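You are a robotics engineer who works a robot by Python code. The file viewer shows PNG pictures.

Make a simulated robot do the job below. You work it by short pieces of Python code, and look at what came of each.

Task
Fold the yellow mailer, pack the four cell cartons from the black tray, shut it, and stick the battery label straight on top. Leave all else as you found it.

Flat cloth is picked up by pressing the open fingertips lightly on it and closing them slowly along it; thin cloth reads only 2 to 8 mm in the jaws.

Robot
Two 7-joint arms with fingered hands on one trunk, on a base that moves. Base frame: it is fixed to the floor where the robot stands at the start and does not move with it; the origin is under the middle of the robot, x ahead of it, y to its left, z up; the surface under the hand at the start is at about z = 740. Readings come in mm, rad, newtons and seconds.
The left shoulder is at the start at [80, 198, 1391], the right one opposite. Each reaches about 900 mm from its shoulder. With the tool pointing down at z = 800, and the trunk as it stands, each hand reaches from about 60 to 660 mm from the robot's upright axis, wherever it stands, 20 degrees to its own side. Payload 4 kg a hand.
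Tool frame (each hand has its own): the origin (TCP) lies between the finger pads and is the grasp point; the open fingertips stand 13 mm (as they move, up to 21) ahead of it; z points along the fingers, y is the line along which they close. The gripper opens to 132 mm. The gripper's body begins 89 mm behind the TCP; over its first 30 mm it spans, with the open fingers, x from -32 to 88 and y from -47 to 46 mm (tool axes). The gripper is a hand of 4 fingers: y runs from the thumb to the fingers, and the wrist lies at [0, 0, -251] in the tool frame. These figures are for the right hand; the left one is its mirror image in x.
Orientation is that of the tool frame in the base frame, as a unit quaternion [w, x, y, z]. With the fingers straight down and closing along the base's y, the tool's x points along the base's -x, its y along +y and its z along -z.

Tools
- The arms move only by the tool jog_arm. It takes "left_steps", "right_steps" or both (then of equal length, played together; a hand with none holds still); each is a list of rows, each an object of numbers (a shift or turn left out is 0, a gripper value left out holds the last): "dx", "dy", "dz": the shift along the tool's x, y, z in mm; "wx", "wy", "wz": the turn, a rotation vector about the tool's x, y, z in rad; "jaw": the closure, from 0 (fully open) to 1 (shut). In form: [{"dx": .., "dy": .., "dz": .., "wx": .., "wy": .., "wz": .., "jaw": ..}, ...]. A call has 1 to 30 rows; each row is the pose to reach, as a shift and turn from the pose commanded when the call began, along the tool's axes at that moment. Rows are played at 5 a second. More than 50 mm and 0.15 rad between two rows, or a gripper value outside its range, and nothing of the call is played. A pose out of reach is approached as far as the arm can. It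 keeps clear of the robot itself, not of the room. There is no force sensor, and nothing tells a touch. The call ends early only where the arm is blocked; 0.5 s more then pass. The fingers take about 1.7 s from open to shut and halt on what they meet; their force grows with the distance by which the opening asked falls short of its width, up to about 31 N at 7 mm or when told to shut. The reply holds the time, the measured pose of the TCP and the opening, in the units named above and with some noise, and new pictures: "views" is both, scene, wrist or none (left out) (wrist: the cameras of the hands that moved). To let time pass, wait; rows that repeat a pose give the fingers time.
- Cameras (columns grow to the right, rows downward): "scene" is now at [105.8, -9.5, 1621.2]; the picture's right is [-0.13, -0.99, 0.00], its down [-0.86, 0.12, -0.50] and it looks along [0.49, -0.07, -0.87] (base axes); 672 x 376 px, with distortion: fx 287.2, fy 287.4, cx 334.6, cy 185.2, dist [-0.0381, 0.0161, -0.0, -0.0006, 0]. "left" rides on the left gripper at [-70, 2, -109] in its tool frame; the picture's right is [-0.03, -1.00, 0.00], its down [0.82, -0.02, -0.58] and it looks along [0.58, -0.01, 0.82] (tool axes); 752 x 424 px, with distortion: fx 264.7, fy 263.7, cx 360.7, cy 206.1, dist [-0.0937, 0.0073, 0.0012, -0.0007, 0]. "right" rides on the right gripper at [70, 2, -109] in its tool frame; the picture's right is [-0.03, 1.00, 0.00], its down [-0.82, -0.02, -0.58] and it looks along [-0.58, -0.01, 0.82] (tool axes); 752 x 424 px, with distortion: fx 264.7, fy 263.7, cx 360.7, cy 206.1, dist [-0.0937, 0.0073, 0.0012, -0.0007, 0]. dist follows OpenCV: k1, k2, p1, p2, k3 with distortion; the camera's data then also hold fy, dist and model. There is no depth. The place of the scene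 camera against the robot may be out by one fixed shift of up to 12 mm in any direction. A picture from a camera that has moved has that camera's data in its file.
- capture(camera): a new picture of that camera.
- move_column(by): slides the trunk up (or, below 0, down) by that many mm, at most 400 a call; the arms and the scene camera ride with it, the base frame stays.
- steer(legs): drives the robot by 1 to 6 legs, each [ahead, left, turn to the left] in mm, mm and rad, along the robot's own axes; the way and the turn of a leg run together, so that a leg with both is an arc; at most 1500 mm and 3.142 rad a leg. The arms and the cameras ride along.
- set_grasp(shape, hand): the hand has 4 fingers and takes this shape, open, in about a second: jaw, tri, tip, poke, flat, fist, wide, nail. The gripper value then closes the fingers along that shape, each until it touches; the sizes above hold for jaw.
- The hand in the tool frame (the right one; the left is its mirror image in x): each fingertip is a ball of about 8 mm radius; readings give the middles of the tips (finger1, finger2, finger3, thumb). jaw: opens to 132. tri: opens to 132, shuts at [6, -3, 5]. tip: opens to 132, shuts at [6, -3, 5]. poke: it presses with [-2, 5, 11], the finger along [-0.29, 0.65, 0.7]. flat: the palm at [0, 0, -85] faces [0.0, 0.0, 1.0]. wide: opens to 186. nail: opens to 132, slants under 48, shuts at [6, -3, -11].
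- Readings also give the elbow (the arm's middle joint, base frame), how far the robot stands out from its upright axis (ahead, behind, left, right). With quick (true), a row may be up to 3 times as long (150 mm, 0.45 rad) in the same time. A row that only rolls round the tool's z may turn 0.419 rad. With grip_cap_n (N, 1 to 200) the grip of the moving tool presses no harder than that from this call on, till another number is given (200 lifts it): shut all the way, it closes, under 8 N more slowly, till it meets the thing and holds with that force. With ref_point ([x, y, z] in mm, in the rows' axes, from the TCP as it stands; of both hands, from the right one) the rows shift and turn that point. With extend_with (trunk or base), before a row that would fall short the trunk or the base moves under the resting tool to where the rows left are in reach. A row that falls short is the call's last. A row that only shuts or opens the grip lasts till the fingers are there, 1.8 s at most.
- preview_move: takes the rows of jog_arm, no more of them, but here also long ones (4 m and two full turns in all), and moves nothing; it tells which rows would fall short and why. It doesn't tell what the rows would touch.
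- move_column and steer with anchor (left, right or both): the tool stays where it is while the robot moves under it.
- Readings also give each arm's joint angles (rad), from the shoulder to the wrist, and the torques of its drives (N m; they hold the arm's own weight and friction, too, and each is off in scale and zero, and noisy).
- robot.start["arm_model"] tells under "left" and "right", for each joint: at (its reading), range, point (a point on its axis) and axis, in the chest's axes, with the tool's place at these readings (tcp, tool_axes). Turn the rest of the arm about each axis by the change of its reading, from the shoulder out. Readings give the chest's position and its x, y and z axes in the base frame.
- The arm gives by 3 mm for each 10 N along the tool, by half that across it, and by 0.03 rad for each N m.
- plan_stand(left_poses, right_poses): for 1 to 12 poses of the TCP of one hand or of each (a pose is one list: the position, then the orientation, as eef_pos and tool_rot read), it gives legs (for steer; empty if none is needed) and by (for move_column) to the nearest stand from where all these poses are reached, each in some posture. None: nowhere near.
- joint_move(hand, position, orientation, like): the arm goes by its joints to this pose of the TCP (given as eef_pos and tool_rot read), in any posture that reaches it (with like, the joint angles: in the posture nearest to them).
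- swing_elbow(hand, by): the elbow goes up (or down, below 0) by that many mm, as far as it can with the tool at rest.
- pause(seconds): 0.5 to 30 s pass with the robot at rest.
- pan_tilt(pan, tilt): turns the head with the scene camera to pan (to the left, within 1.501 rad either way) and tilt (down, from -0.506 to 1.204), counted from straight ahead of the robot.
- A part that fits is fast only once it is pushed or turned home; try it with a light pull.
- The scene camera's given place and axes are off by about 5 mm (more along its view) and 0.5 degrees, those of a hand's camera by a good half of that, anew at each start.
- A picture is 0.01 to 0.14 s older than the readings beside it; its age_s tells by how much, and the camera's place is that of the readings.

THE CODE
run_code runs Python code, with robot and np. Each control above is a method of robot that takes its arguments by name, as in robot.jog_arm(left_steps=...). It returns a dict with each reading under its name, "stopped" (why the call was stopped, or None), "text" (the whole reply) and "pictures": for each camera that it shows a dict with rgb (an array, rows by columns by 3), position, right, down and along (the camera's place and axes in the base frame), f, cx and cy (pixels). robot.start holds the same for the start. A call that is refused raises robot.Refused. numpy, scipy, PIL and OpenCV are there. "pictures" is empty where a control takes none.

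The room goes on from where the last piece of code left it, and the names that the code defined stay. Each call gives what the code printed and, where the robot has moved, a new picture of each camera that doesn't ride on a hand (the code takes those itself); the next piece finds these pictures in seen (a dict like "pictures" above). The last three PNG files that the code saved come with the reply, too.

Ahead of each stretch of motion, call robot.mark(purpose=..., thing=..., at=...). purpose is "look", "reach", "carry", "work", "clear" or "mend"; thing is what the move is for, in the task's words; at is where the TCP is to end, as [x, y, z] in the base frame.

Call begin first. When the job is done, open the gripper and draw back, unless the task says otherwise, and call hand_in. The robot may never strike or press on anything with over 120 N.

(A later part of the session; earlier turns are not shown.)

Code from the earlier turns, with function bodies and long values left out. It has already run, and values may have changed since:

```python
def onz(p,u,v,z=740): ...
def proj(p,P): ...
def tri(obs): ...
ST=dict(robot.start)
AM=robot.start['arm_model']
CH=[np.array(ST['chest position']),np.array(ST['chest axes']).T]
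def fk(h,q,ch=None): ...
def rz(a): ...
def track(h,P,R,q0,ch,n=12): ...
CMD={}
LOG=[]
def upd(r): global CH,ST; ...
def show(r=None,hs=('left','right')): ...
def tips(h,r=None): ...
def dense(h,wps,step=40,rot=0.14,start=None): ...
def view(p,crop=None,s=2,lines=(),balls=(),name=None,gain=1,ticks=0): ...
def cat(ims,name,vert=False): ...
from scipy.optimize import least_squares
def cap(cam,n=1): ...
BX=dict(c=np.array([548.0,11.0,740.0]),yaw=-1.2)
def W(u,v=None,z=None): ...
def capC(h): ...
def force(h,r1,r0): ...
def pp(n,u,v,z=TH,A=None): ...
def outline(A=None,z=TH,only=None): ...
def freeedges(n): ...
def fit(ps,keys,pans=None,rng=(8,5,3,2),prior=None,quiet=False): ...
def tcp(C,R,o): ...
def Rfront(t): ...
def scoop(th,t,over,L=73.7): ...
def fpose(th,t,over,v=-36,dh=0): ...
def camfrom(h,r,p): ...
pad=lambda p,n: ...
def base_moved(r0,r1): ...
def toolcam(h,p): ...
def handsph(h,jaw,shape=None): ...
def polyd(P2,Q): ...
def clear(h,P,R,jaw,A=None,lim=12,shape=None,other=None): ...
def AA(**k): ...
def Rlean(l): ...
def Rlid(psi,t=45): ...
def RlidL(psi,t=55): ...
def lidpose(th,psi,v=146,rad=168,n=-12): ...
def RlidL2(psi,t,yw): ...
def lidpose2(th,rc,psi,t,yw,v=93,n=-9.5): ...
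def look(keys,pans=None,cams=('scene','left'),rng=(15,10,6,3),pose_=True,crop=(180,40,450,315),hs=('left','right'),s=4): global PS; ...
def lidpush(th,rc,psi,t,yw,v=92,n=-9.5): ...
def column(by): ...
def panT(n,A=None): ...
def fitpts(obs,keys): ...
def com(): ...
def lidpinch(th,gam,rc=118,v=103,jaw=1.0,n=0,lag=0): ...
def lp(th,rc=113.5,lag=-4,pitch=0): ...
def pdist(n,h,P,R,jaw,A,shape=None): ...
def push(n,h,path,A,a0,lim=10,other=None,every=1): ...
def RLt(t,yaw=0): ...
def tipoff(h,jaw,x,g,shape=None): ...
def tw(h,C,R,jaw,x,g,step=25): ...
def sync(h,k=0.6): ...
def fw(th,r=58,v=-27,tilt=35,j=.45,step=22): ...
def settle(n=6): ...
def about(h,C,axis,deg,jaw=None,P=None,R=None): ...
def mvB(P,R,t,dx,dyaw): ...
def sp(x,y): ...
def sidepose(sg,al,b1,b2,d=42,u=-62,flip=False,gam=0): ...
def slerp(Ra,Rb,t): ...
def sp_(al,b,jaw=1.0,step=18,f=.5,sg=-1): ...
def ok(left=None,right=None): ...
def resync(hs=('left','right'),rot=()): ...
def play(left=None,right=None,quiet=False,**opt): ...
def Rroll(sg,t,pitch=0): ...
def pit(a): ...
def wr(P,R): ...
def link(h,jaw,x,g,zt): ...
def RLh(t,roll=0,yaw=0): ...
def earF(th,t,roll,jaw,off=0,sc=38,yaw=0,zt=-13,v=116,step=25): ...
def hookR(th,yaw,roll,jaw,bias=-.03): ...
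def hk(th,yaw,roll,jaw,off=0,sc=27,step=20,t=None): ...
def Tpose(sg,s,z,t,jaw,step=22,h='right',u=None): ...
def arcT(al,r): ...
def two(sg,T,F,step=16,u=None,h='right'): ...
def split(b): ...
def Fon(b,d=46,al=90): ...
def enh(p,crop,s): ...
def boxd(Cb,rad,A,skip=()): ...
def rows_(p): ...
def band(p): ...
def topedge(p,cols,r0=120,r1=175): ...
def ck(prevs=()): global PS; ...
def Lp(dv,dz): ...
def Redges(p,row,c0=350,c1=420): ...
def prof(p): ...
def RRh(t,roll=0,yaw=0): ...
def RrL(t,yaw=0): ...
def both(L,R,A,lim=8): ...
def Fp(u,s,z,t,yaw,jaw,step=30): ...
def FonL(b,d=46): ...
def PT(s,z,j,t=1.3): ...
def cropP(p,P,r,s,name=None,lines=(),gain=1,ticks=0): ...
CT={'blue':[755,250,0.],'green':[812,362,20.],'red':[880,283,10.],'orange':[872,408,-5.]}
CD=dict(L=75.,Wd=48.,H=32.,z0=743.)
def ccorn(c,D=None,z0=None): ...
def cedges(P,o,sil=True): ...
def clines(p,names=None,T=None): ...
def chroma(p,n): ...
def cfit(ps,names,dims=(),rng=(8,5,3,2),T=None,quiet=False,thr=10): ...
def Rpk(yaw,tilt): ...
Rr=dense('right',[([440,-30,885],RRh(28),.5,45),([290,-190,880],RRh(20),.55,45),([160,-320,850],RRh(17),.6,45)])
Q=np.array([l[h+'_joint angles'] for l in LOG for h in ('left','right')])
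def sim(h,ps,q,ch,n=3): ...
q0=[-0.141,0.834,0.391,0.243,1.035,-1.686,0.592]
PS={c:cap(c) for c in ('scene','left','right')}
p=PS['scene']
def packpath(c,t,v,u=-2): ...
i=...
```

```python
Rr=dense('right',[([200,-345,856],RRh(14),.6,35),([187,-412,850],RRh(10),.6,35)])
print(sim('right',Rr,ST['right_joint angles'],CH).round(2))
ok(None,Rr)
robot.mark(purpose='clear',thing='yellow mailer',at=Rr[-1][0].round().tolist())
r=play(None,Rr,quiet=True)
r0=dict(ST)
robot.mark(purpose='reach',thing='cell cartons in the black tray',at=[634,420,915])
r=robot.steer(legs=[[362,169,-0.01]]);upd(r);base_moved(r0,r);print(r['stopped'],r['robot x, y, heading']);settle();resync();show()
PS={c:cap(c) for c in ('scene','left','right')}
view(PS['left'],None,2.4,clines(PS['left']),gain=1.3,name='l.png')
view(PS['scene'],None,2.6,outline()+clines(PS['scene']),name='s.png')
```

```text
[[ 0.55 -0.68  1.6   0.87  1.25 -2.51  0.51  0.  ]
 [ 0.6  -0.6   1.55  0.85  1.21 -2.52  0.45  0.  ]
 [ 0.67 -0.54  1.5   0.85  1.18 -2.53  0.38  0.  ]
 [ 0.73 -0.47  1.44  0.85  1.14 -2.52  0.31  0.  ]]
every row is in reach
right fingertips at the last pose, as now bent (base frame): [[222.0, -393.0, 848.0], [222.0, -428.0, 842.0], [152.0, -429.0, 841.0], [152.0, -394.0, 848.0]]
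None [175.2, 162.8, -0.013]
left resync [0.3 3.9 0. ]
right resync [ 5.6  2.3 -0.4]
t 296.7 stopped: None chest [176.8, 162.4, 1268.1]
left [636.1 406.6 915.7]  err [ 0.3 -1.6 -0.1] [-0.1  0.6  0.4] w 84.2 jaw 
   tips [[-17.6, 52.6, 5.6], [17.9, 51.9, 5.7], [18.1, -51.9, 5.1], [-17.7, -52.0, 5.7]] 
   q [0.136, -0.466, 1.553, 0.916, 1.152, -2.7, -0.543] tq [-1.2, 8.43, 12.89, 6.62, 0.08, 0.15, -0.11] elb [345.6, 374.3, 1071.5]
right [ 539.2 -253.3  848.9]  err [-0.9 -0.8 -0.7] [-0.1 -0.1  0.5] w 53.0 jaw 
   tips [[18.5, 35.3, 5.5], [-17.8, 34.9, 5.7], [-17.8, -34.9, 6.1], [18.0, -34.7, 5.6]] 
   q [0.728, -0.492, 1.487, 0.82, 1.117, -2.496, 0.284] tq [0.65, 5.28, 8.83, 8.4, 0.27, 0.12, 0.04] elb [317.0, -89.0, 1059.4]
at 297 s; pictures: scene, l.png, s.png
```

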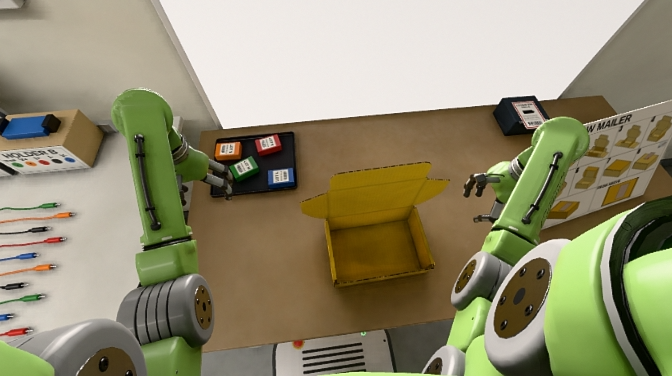

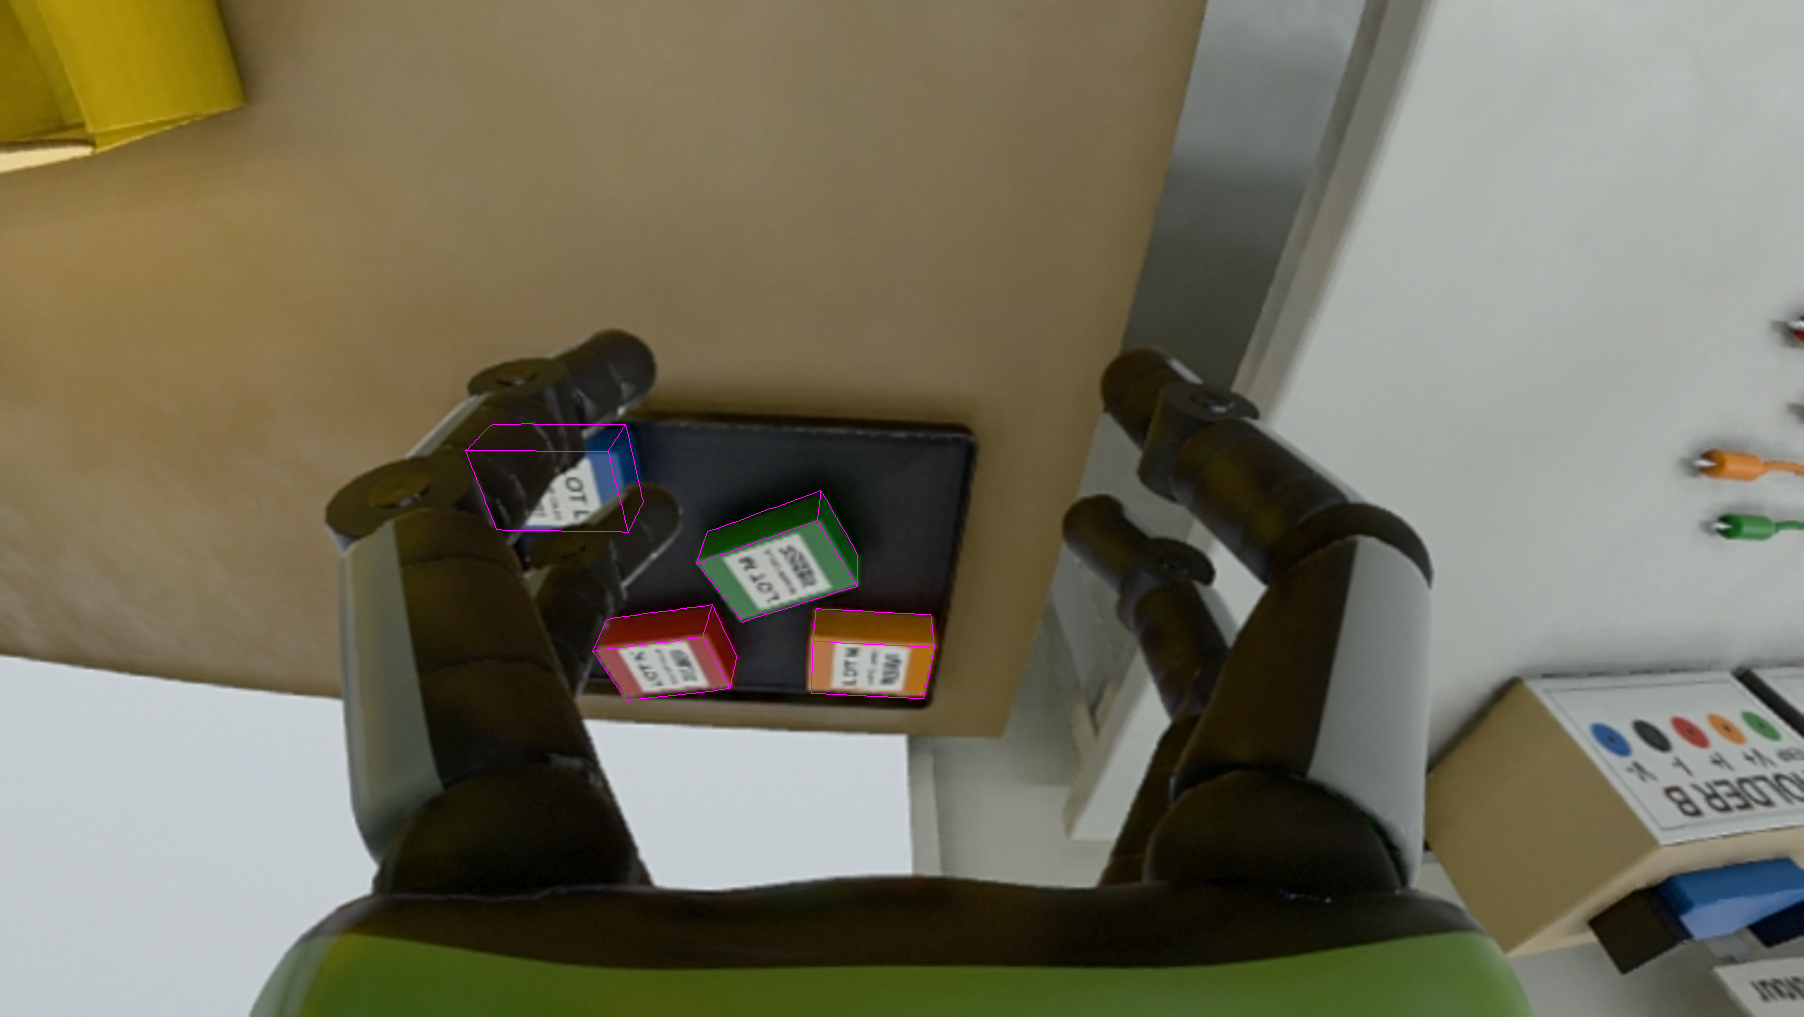

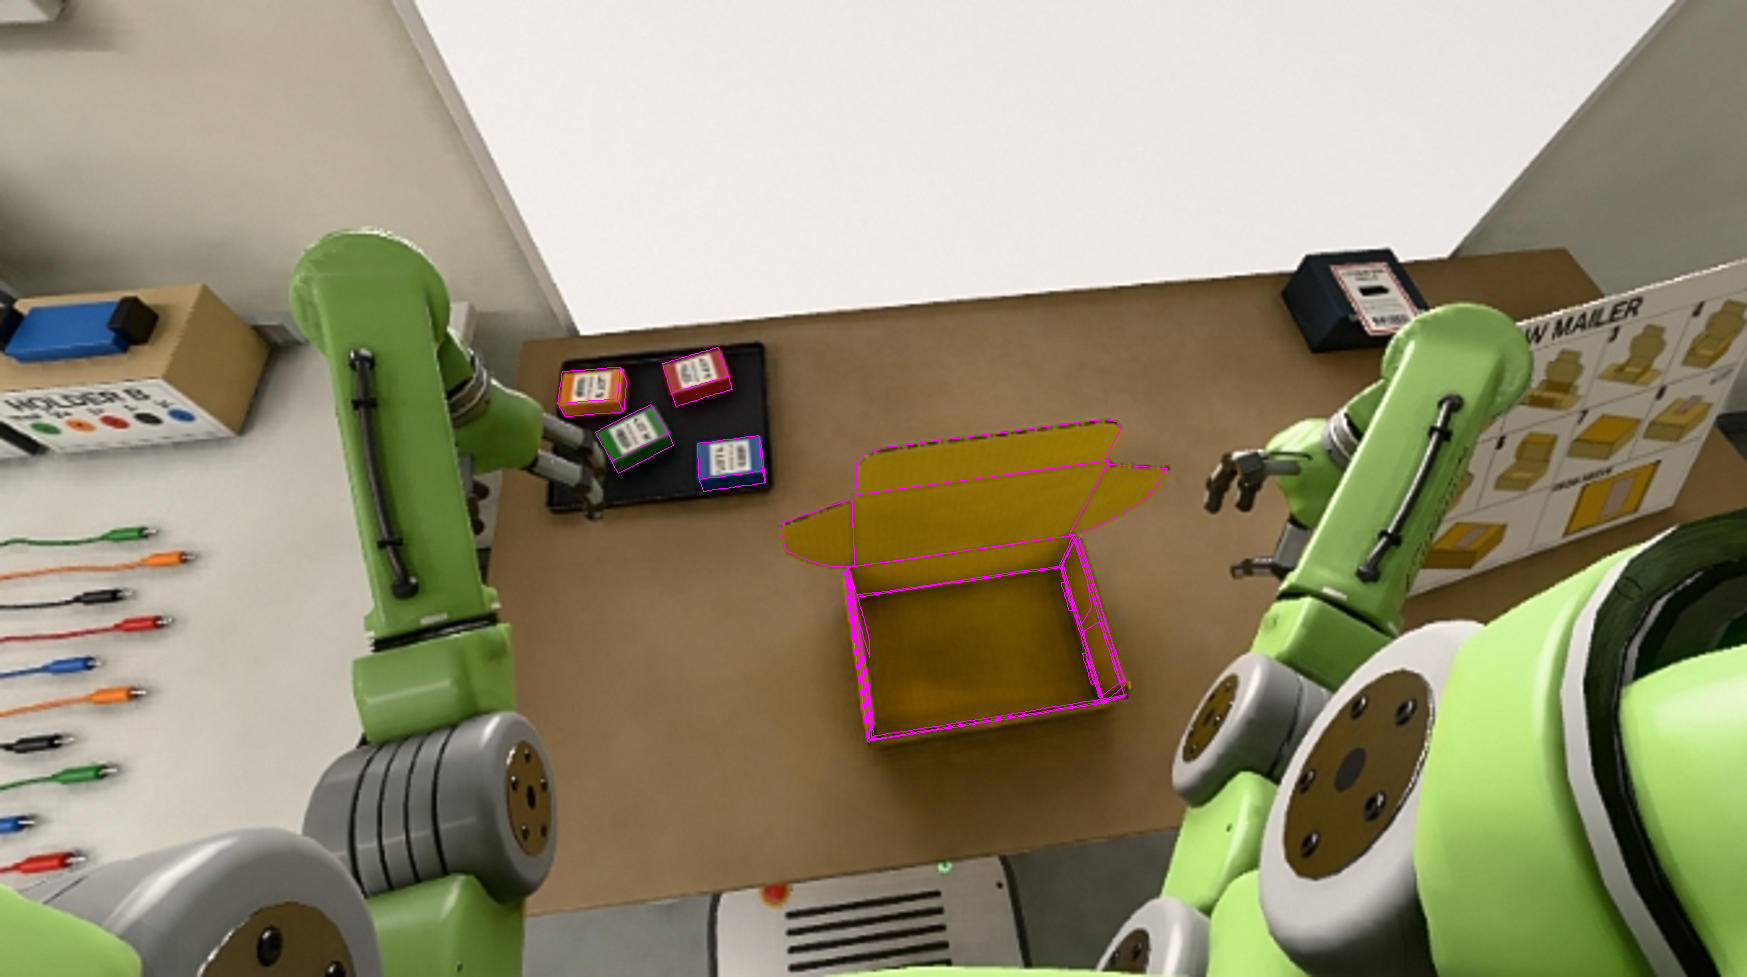

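```python
S4=cap('scene',4);L4=cap('left',4);R4=cap('right',2)
view(L4,(235,160,425,310),9,clines(L4),gain=1.6,ticks=10,name='l.png')
view(S4,(200,120,310,205),14,gain=1.6,ticks=10,name='s.png')
view(S4,(480,85,580,150),14,gain=1.3,ticks=10,name='d.png')
```

```text
at 297 s; pictures: l.png, s.png, d.png
```

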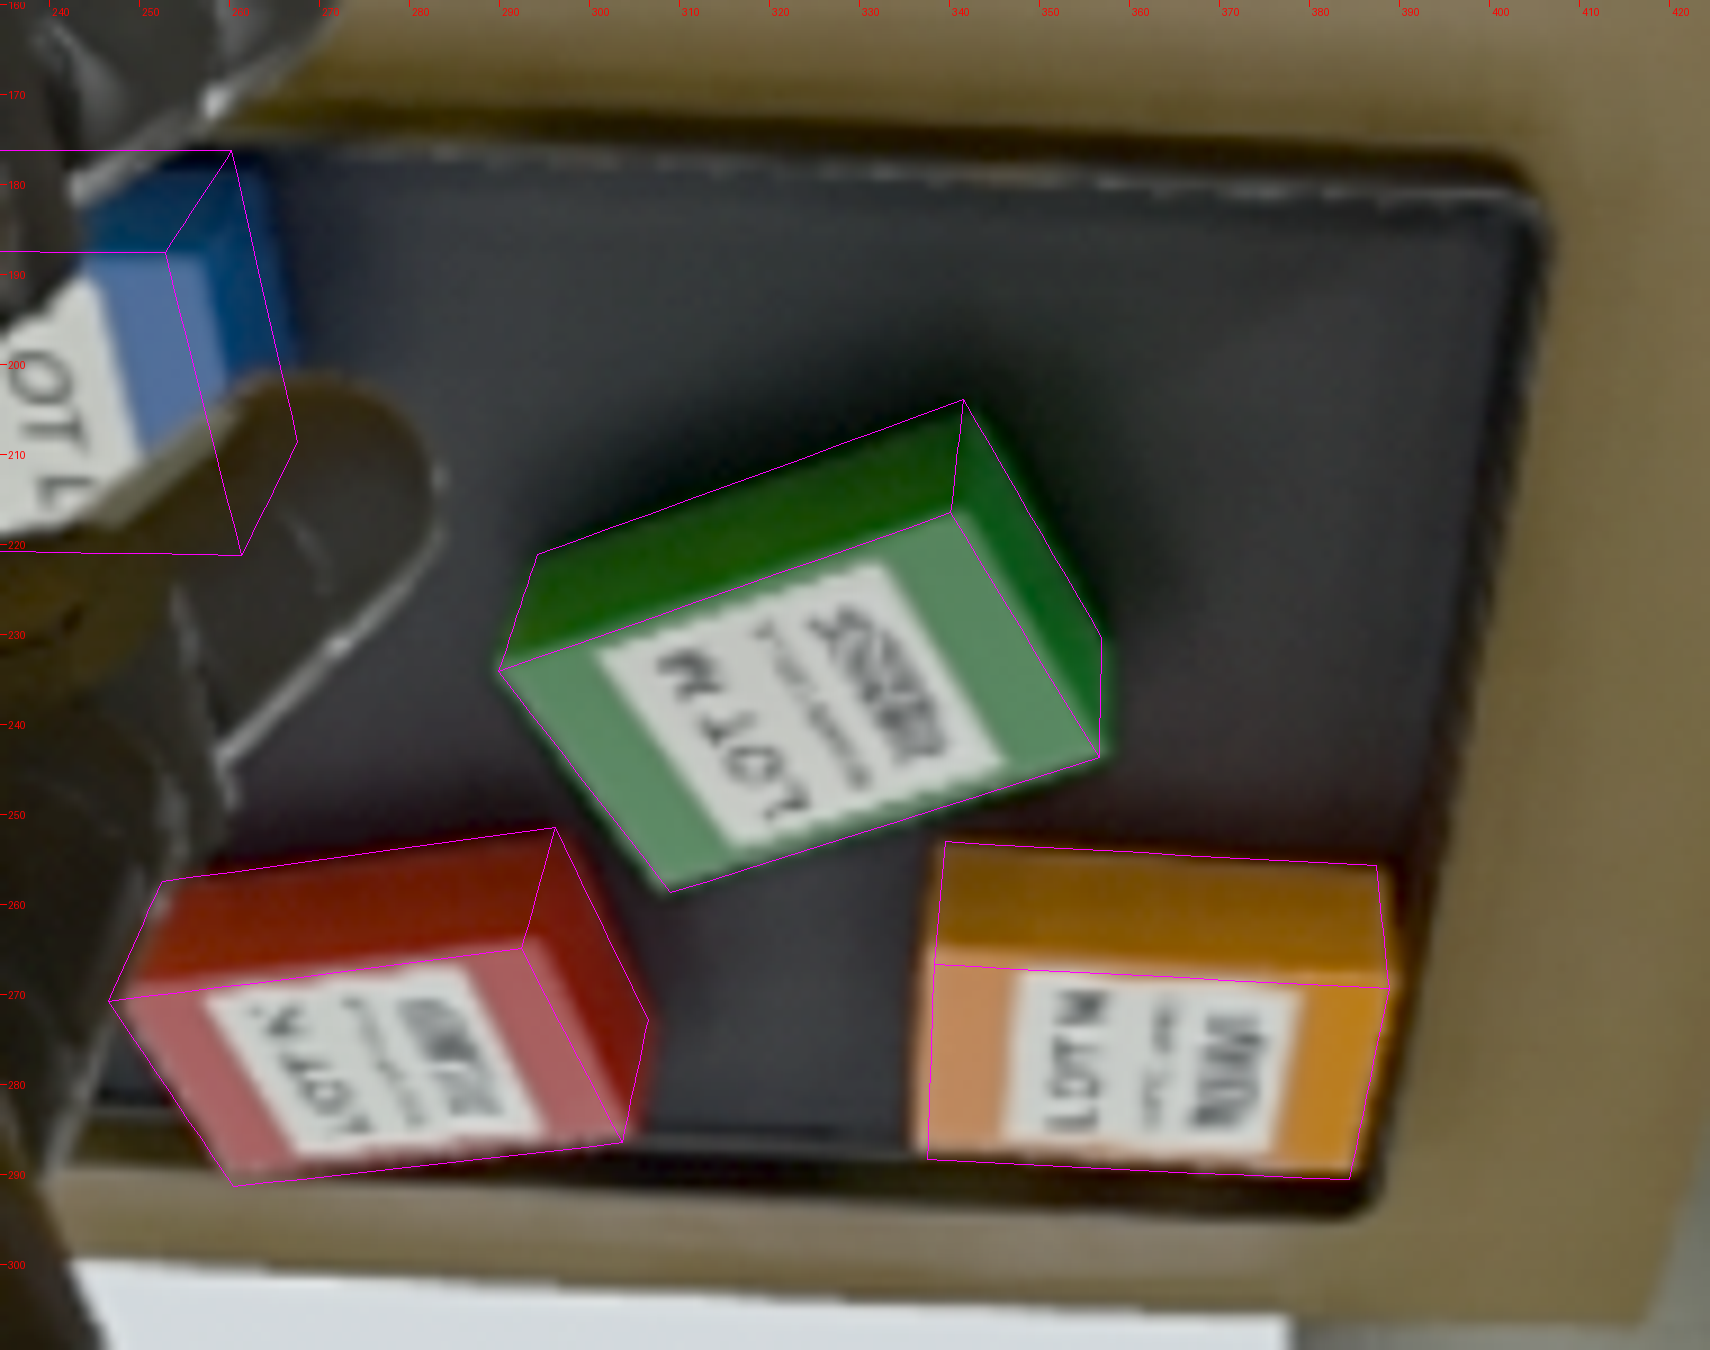

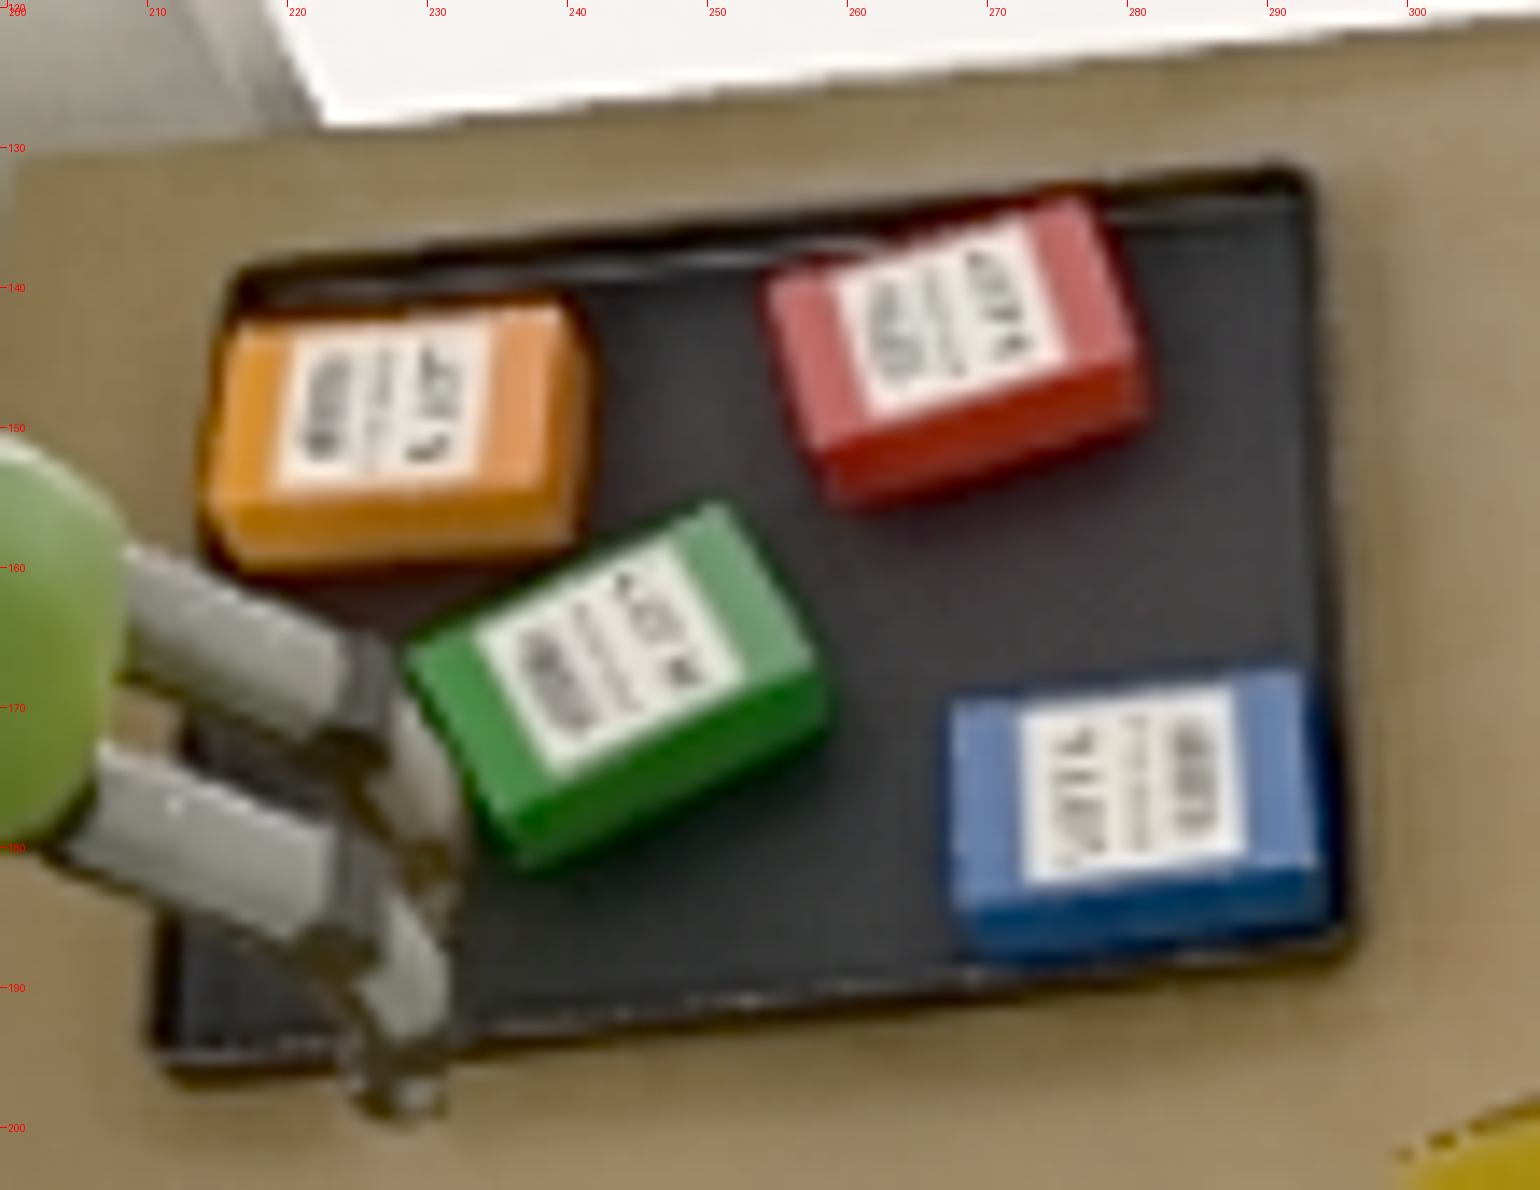

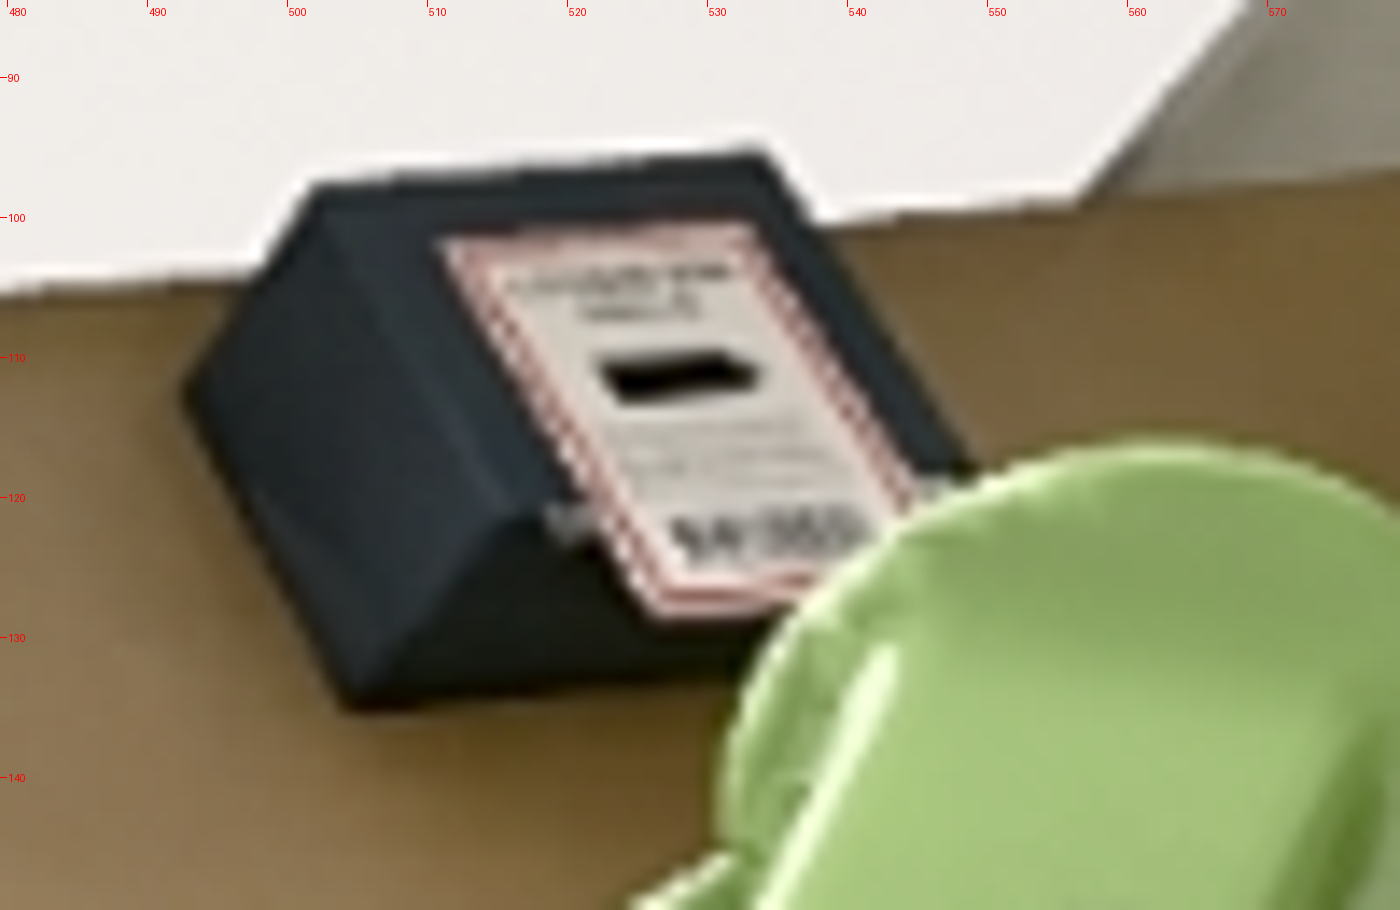

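```python
def px(x,y,o,s): return np.array([x/s-.5+o[0],y/s-.5+o[1]])
lo=lambda x,y:px(x,y,(235,160),9);so_=lambda x,y:px(x,y,(200,120),14)
OB=[('green',L4,4,lo(498,670)),('green',L4,7,lo(960,511)),('green',L4,6,lo(1108,752)),('green',L4,5,lo(662,891)),('green',L4,3,lo(968,403)),('green',L4,0,lo(537,553)),('green',L4,2,lo(1112,640)),
('red',L4,4,lo(122,988)),('red',L4,7,lo(540,938)),('red',L4,6,lo(632,1136)),('red',L4,5,lo(236,1180)),('red',L4,3,lo(568,832)),
('orange',L4,4,lo(925,946)),('orange',L4,7,lo(1393,972)),('orange',L4,6,lo(1358,1172)),('orange',L4,5,lo(914,1151)),('orange',L4,0,lo(936,842)),('orange',L4,3,lo(1385,868)),('blue',L4,7,lo(203,257)),
('green',S4,5,so_(722,500)),('green',S4,4,so_(818,662)),('green',S4,7,so_(502,828)),('green',S4,6,so_(408,660)),
('red',S4,6,so_(768,275)),('red',S4,5,so_(1082,198)),('red',S4,4,so_(1137,357)),('red',S4,7,so_(816,455)),
('orange',S4,6,so_(240,325)),('orange',S4,5,so_(562,303)),('orange',S4,4,so_(547,475)),('orange',S4,7,so_(208,500)),
('blue',S4,6,so_(952,702)),('blue',S4,5,so_(1303,668)),('blue',S4,4,so_(1318,862)),('blue',S4,7,so_(955,908))]
def putc(w):
    for i,n in enumerate(CT): CT[n]=list(w[3*i:3*i+3])
    CD.update(L=w[12],Wd=w[13],H=w[14],z0=w[15])
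def resc(w):
    putc(w);return np.r_[np.concatenate([proj(p,ccorn(CT[n])[i:i+1])[0]+(w[16:18] if p is S4 else 0)-uv for n,p,i,uv in OB]),(w[15]-743)*.5,w[16:18]*.3]
s=least_squares(resc,np.r_[sum([list(CT[n][:3]) for n in CT],[]),72,49,27,743,0,0]);putc(s.x);print({n:np.round(CT[n],1) for n in CT},CD,s.x[16:],np.abs(s.fun).max(),s.fun.std())
print('rim FL',tri([(L4,*lo(1378,1215)),(S4,*(so_(234,272)-s.x[16:]))]))
print('rim NL',tri([(L4,*lo(1550,198)),(S4,*(so_(150,1058)-s.x[16:]))]))
for z in (750,755): print(z,[onz(S4,*(so_(*a)-s.x[16:]),z).round() for a in ((234,272),(1305,165),(1358,935),(148,1060))])
print('near rim base',onz(L4,*lo(1000,135),740).round(1),'top',[onz(L4,*lo(1000,170),z).round(1) for z in (748,752,756)])
print('far rim base',onz(L4,*lo(800,1142),743).round(1),'top',[onz(L4,*lo(800,1195),z).round(1) for z in (748,752,756)])
do=lambda x,y:px(x,y,(480,85),14)
for z in (800,820,840): print(z,[onz(S4,*do(*a),z).round() for a in ((435,240),(752,222),(655,620),(315,185),(765,150),(510,515))])
print([onz(S4,*do(*a),740).round() for a in ((182,395),(345,712))])
```

```text
{'blue': array([751.7, 249.6,  -0.3]), 'green': array([801.7, 360.9,  24.9]), 'red': array([884.7, 285. ,  12.1]), 'orange': array([879.3, 413.3,  -2.8])} {'L': np.float64(74.59827481603193), 'Wd': np.float64(49.96388412361063), 'H': np.float64(24.591215802542038), 'z0': np.float64(742.4282310490737)} [0.65  0.343] 0.967768368341126 0.36042933501394003
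rim FL (array([935.654, 457.189, 753.907]), [0.38076232952127265, 0.3807623295213826])
rim NL (array([722.074, 461.279, 752.451]), [0.6669727523279358, 0.6669727523281348])
750 [array([939., 458., 750.]), array([934., 202., 750.]), array([718., 206., 750.]), array([724., 463., 750.])]
755 [array([934., 456., 755.]), array([930., 202., 755.]), array([715., 205., 755.]), array([721., 461., 755.])]
near rim base [720.9 388.3 740. ] top [array([721.9, 388.7, 748. ]), array([719.7, 388.9, 752. ]), array([717.4, 389.1, 756. ])]
far rim base [932.3 350.  743. ] top [array([941.7, 350.1, 748. ]), array([936.3, 350.8, 752. ]), array([930.9, 351.6, 756. ])]
800 [array([ 918., -554.,  800.]), array([ 913., -636.,  800.]), array([ 795., -549.,  800.]), array([ 940., -532.,  800.]), array([ 937., -652.,  800.]), array([ 830., -530.,  800.])]
820 [array([ 900., -534.,  820.]), array([ 895., -614.,  820.]), array([ 781., -529.,  820.]), array([ 921., -513.,  820.]), array([ 918., -629.,  820.]), array([ 815., -511.,  820.])]
840 [array([ 881., -513.,  840.]), array([ 877., -591.,  840.]), array([ 766., -509.,  840.]), array([ 902., -493.,  840.]), array([ 899., -606.,  840.]), array([ 799., -491.,  840.])]
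[array([ 929., -522.,  740.]), array([ 823., -518.,  740.])]
at 297 s; pictures: none, as the robot has not moved
```

```python
CD.update(L=74.8,Wd=50.,H=24.8,z0=742.5)
fit([S4,L4,R4],['x','y','yaw','lid','front','back'],['front','lid','tuck','dustL','dustR'],rng=(6,4,3))
def grasp(n,t,zt,xo=0,dy=0):
    c=CT[n];R=Rpk(c[2],t);return tcp(np.array([c[0],c[1],zt])+rz(c[2])@[0,dy,0],R,[xo,0,5]),R
def margin(S): return (S[:,1]+.72+np.clip(.19-S[:,0],0,9)*.3).min()
Pg,Rg=grasp('orange',20,762,-18)
L=dense('left',[(Pg+[-70,0,75],Rpk(-2,17),.33,42),(Pg+[-12,0,30],Rg,.33,32)])
print(Pg);print(sim('left',L+[(Pg,Rg)],ST['left_joint angles'],CH).round(2)[-3:])
ok(L+[(Pg,Rg,.33)])
robot.mark(purpose='reach',thing='orange cell carton',at=Pg.round().tolist())
r=play(L);settle()
p=cap('left',2);L5=p
view(p,(150,60,570,360),4,clines(p),gain=1.4,ticks=20,name='l.png')
```

```text
{'x': np.float64(497.6), 'y': np.float64(13.6), 'yaw': np.float64(0.8), 'lid': np.float64(1.7), 'front': np.float64(73.9), 'back': np.float64(89.6)} n 204 med 0.36
[894.482 412.594 772.855]
[[ 0.12  0.39  0.55  0.79  0.56 -1.68 -1.22  0.  ]
 [ 0.12  0.48  0.45  0.72  0.52 -1.56 -1.27  0.  ]
 [ 0.12  0.6   0.31  0.61  0.46 -1.4  -1.34  0.01]]
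every row is in reach
left fingertips at the last pose, as now bent (base frame): [[876.0, 363.0, 759.0], [910.0, 361.0, 771.0], [914.0, 465.0, 771.0], [880.0, 467.0, 759.0]]
t 299.4 stopped: None chest [179.1, 164.1, 1264.8]
left [882.2 414.1 799.8]  err [-0.3  1.5 -3.1] [-0.3  0.5  0.6] w 84.2 jaw 
   tips [[-17.6, 52.6, 5.6], [17.9, 51.9, 5.7], [18.1, -51.9, 5.1], [-17.7, -52.0, 5.7]] 
   q [0.119, 0.449, 0.545, 0.649, 0.511, -1.553, -1.264] tq [-0.73, 16.5, 13.71, 7.78, 0.25, 0.36, -0.03] elb [490.5, 388.0, 1053.4]
at 299 s; pictures: scene, l.png
```

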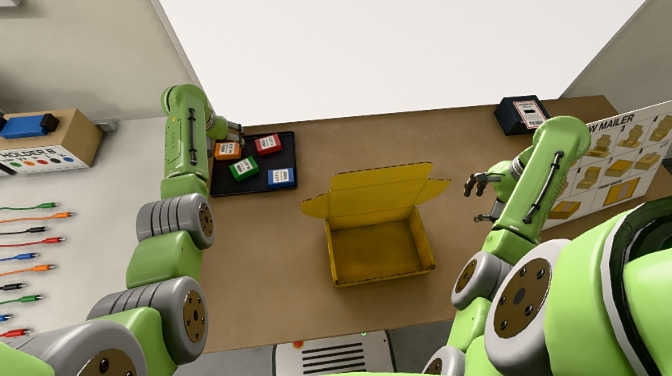

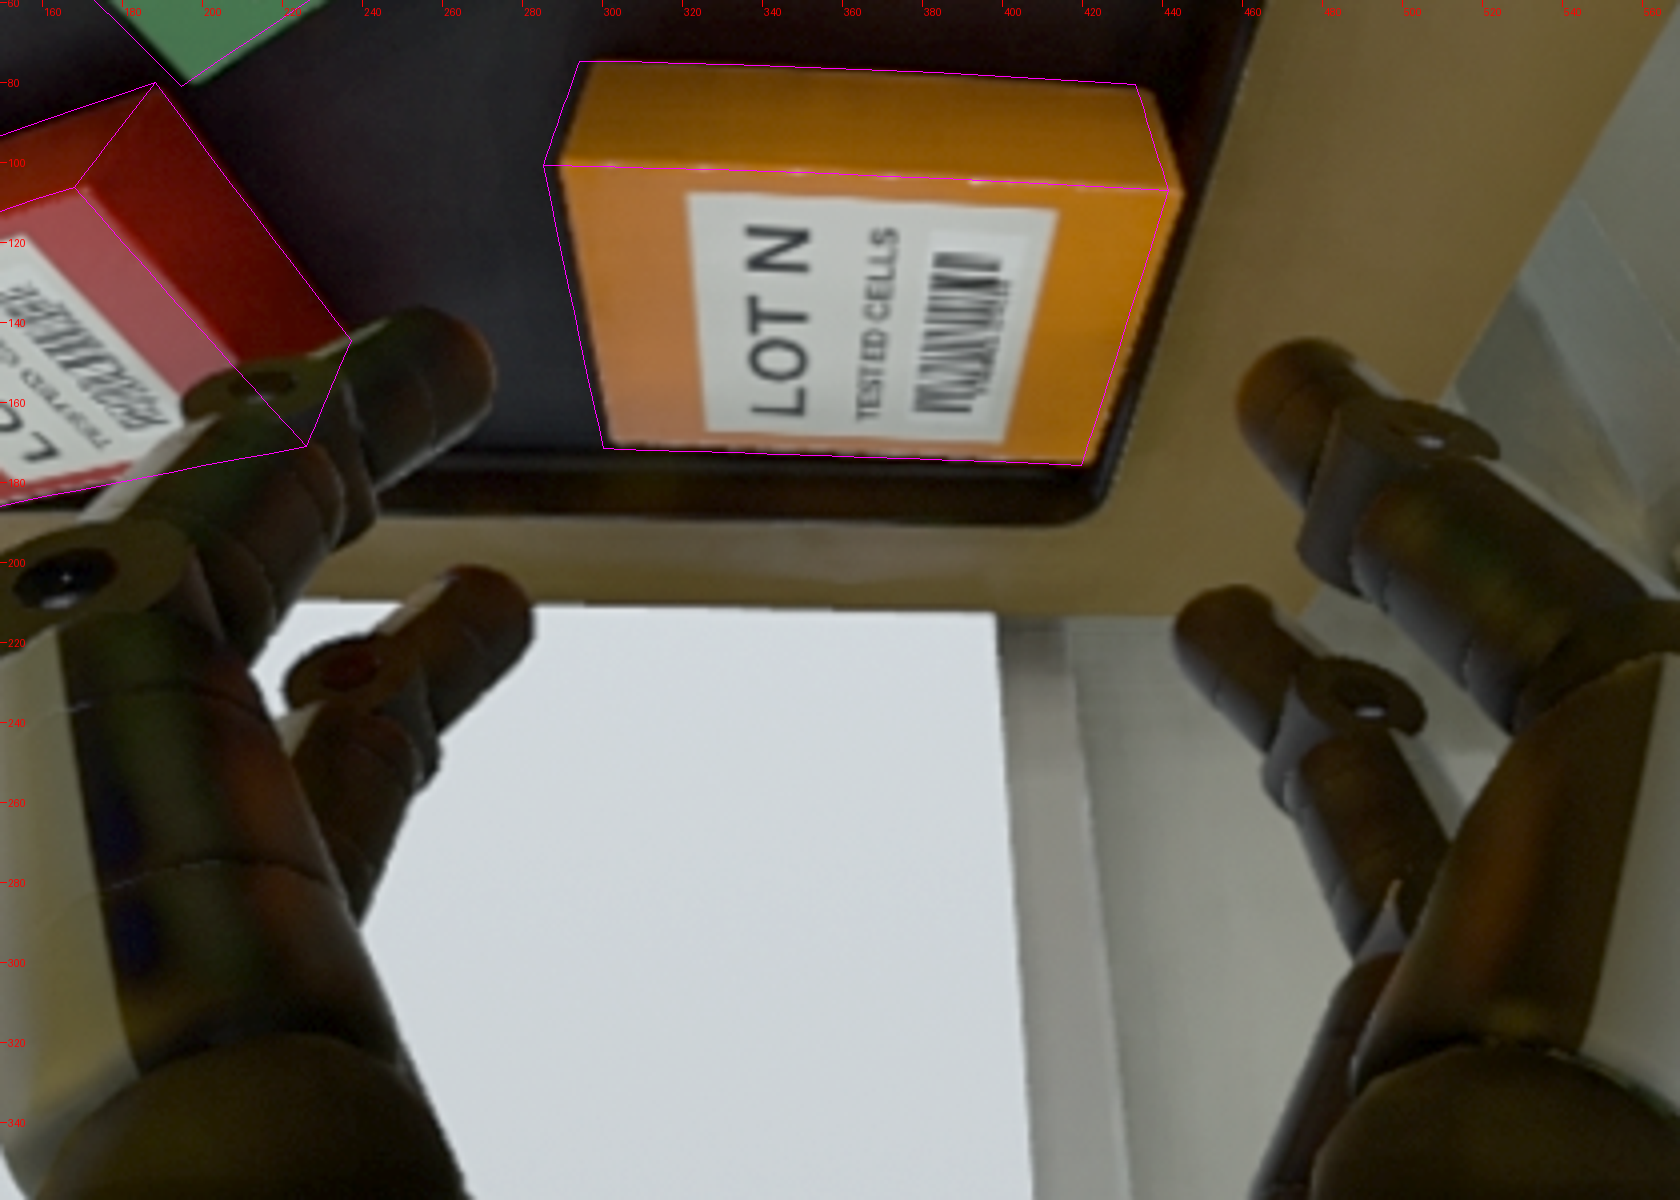

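```python
CT['orange'][1]+=1.8;CT['red'][1]+=1.;CT['green'][1]+=1.
Pg,Rg=grasp('orange',20,762,-18)
L=dense('left',[(Pg+[-3,-1,9],Rg,.33),(Pg+[0,-1,0],Rg,.33),(Pg+[0,-1,0],Rg,.33)])
robot.mark(purpose='reach',thing='orange cell carton',at=Pg.round().tolist())
r=play(L);print(tips('left').round(1))
e=tips('left')[[0,3]].mean(0)-[*CT['orange'][:2],761.5];print(e)
p=cap('left');view(p,(150,60,570,360),3,clines(p),gain=1.4,ticks=20,name='l.png')
```

```text
t 300.4 stopped: None chest [178.8, 164.1, 1264.9]
left [893.9 415.8 769.2]  err [-0.6  2.4 -3.7] [-0.3  0.5  0.6] w 84.2 jaw 
   tips [[-17.6, 52.6, 5.6], [17.9, 51.9, 5.7], [18.1, -51.9, 5.1], [-17.7, -52.0, 5.7]] 
   q [0.119, 0.569, 0.398, 0.555, 0.457, -1.4, -1.328] tq [-0.78, 17.43, 13.08, 7.63, 0.13, 0.49, -0.06] elb [509.6, 390.5, 1058.6]
[[877.1 363.8 758.3]
 [910.6 363.2 770.1]
 [914.7 466.9 770.1]
 [881.2 468.3 757.6]]
[-0.155  0.877 -3.51 ]
at 300 s; pictures: scene, l.png
```

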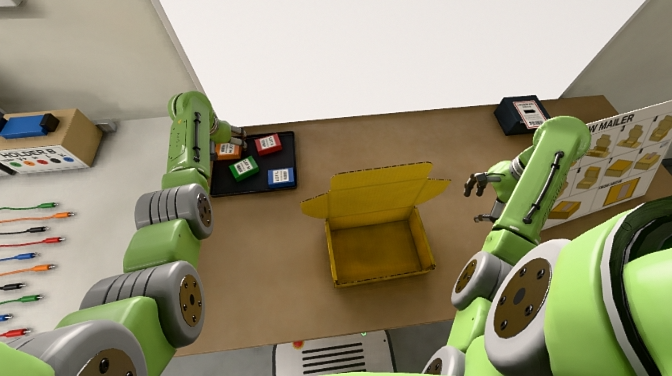

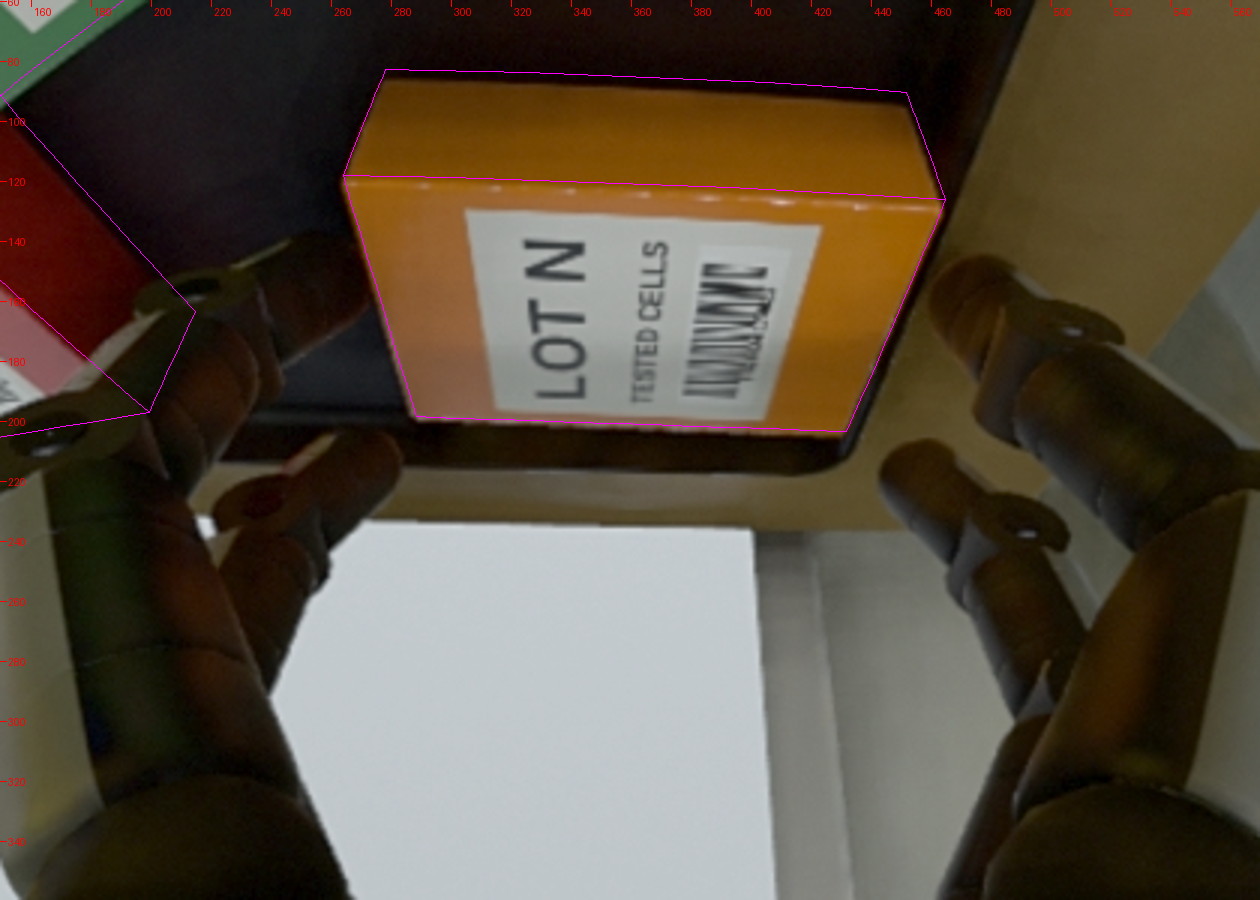

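```python
P1=CMD['left'][0]+[0,-.5,4.2]
L=[(P1,Rg,.33),(P1,Rg,.33),(P1,Rg,.40),(P1,Rg,.48),(P1,Rg,.48),(P1,Rg,.48)]
robot.mark(purpose='reach',thing='orange cell carton',at=P1.round().tolist())
r=play(L,grip_cap_n=18);print(tips('left').round(1));r0=dict(ST)
p=cap('left');I1=view(p,(150,60,570,300),2.3,clines(p),gain=1.4,ticks=20)
L=dense('left',[(P1+[0,-1,10],Rg,.48),(P1+[-20,-10,45],Rg,.48,30)])
robot.mark(purpose='carry',thing='orange cell carton',at=W(-2,76,25).round().tolist())
r=play(L);print(force('left',ST,r0))
p=cap('left');cat([I1,view(p,(150,60,570,300),2.3,gain=1.4,ticks=20)],'l.png');L6=p
```

```text
t 302.3 stopped: None chest [178.9, 164.2, 1264.9]
left [895.  415.  773.1]  err [ 0.5  2.1 -4. ] [-0.   0.5  0.5] w 62.7 jaw 
   tips [[-18.0, 42.9, 5.2], [17.7, 30.8, 5.3], [18.4, -31.1, 4.5], [-17.7, -43.5, 4.5]] 
   q [0.119, 0.564, 0.412, 0.56, 0.459, -1.419, -1.321] tq [-1.13, 16.23, 12.71, 6.6, 0.47, 0.27, 0.02] elb [506.8, 388.2, 1056.8]
[[878.  372.7 762.2]
 [912.2 383.5 774. ]
 [915.1 445.3 775. ]
 [881.6 459.1 762.9]]
t 303.4 stopped: None chest [178.6, 164.0, 1264.8]
left [875.3 406.  818.9]  err [ 0.8  3.1 -3.2] [-0.1  0.4  0.6] w 67.7 jaw 
   tips [[-18.1, 44.2, 5.9], [18.3, 38.2, 4.9], [18.5, -37.9, 5.2], [-18.5, -43.0, 4.7]] 
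   q [0.105, 0.384, 0.634, 0.691, 0.538, -1.635, -1.213] tq [-0.67, 16.76, 13.77, 7.4, 0.32, 0.49, -0.08] elb [485.0, 381.7, 1053.7]
[-0.683 -0.715 -1.024]
at 303 s; pictures: scene, l.png
```

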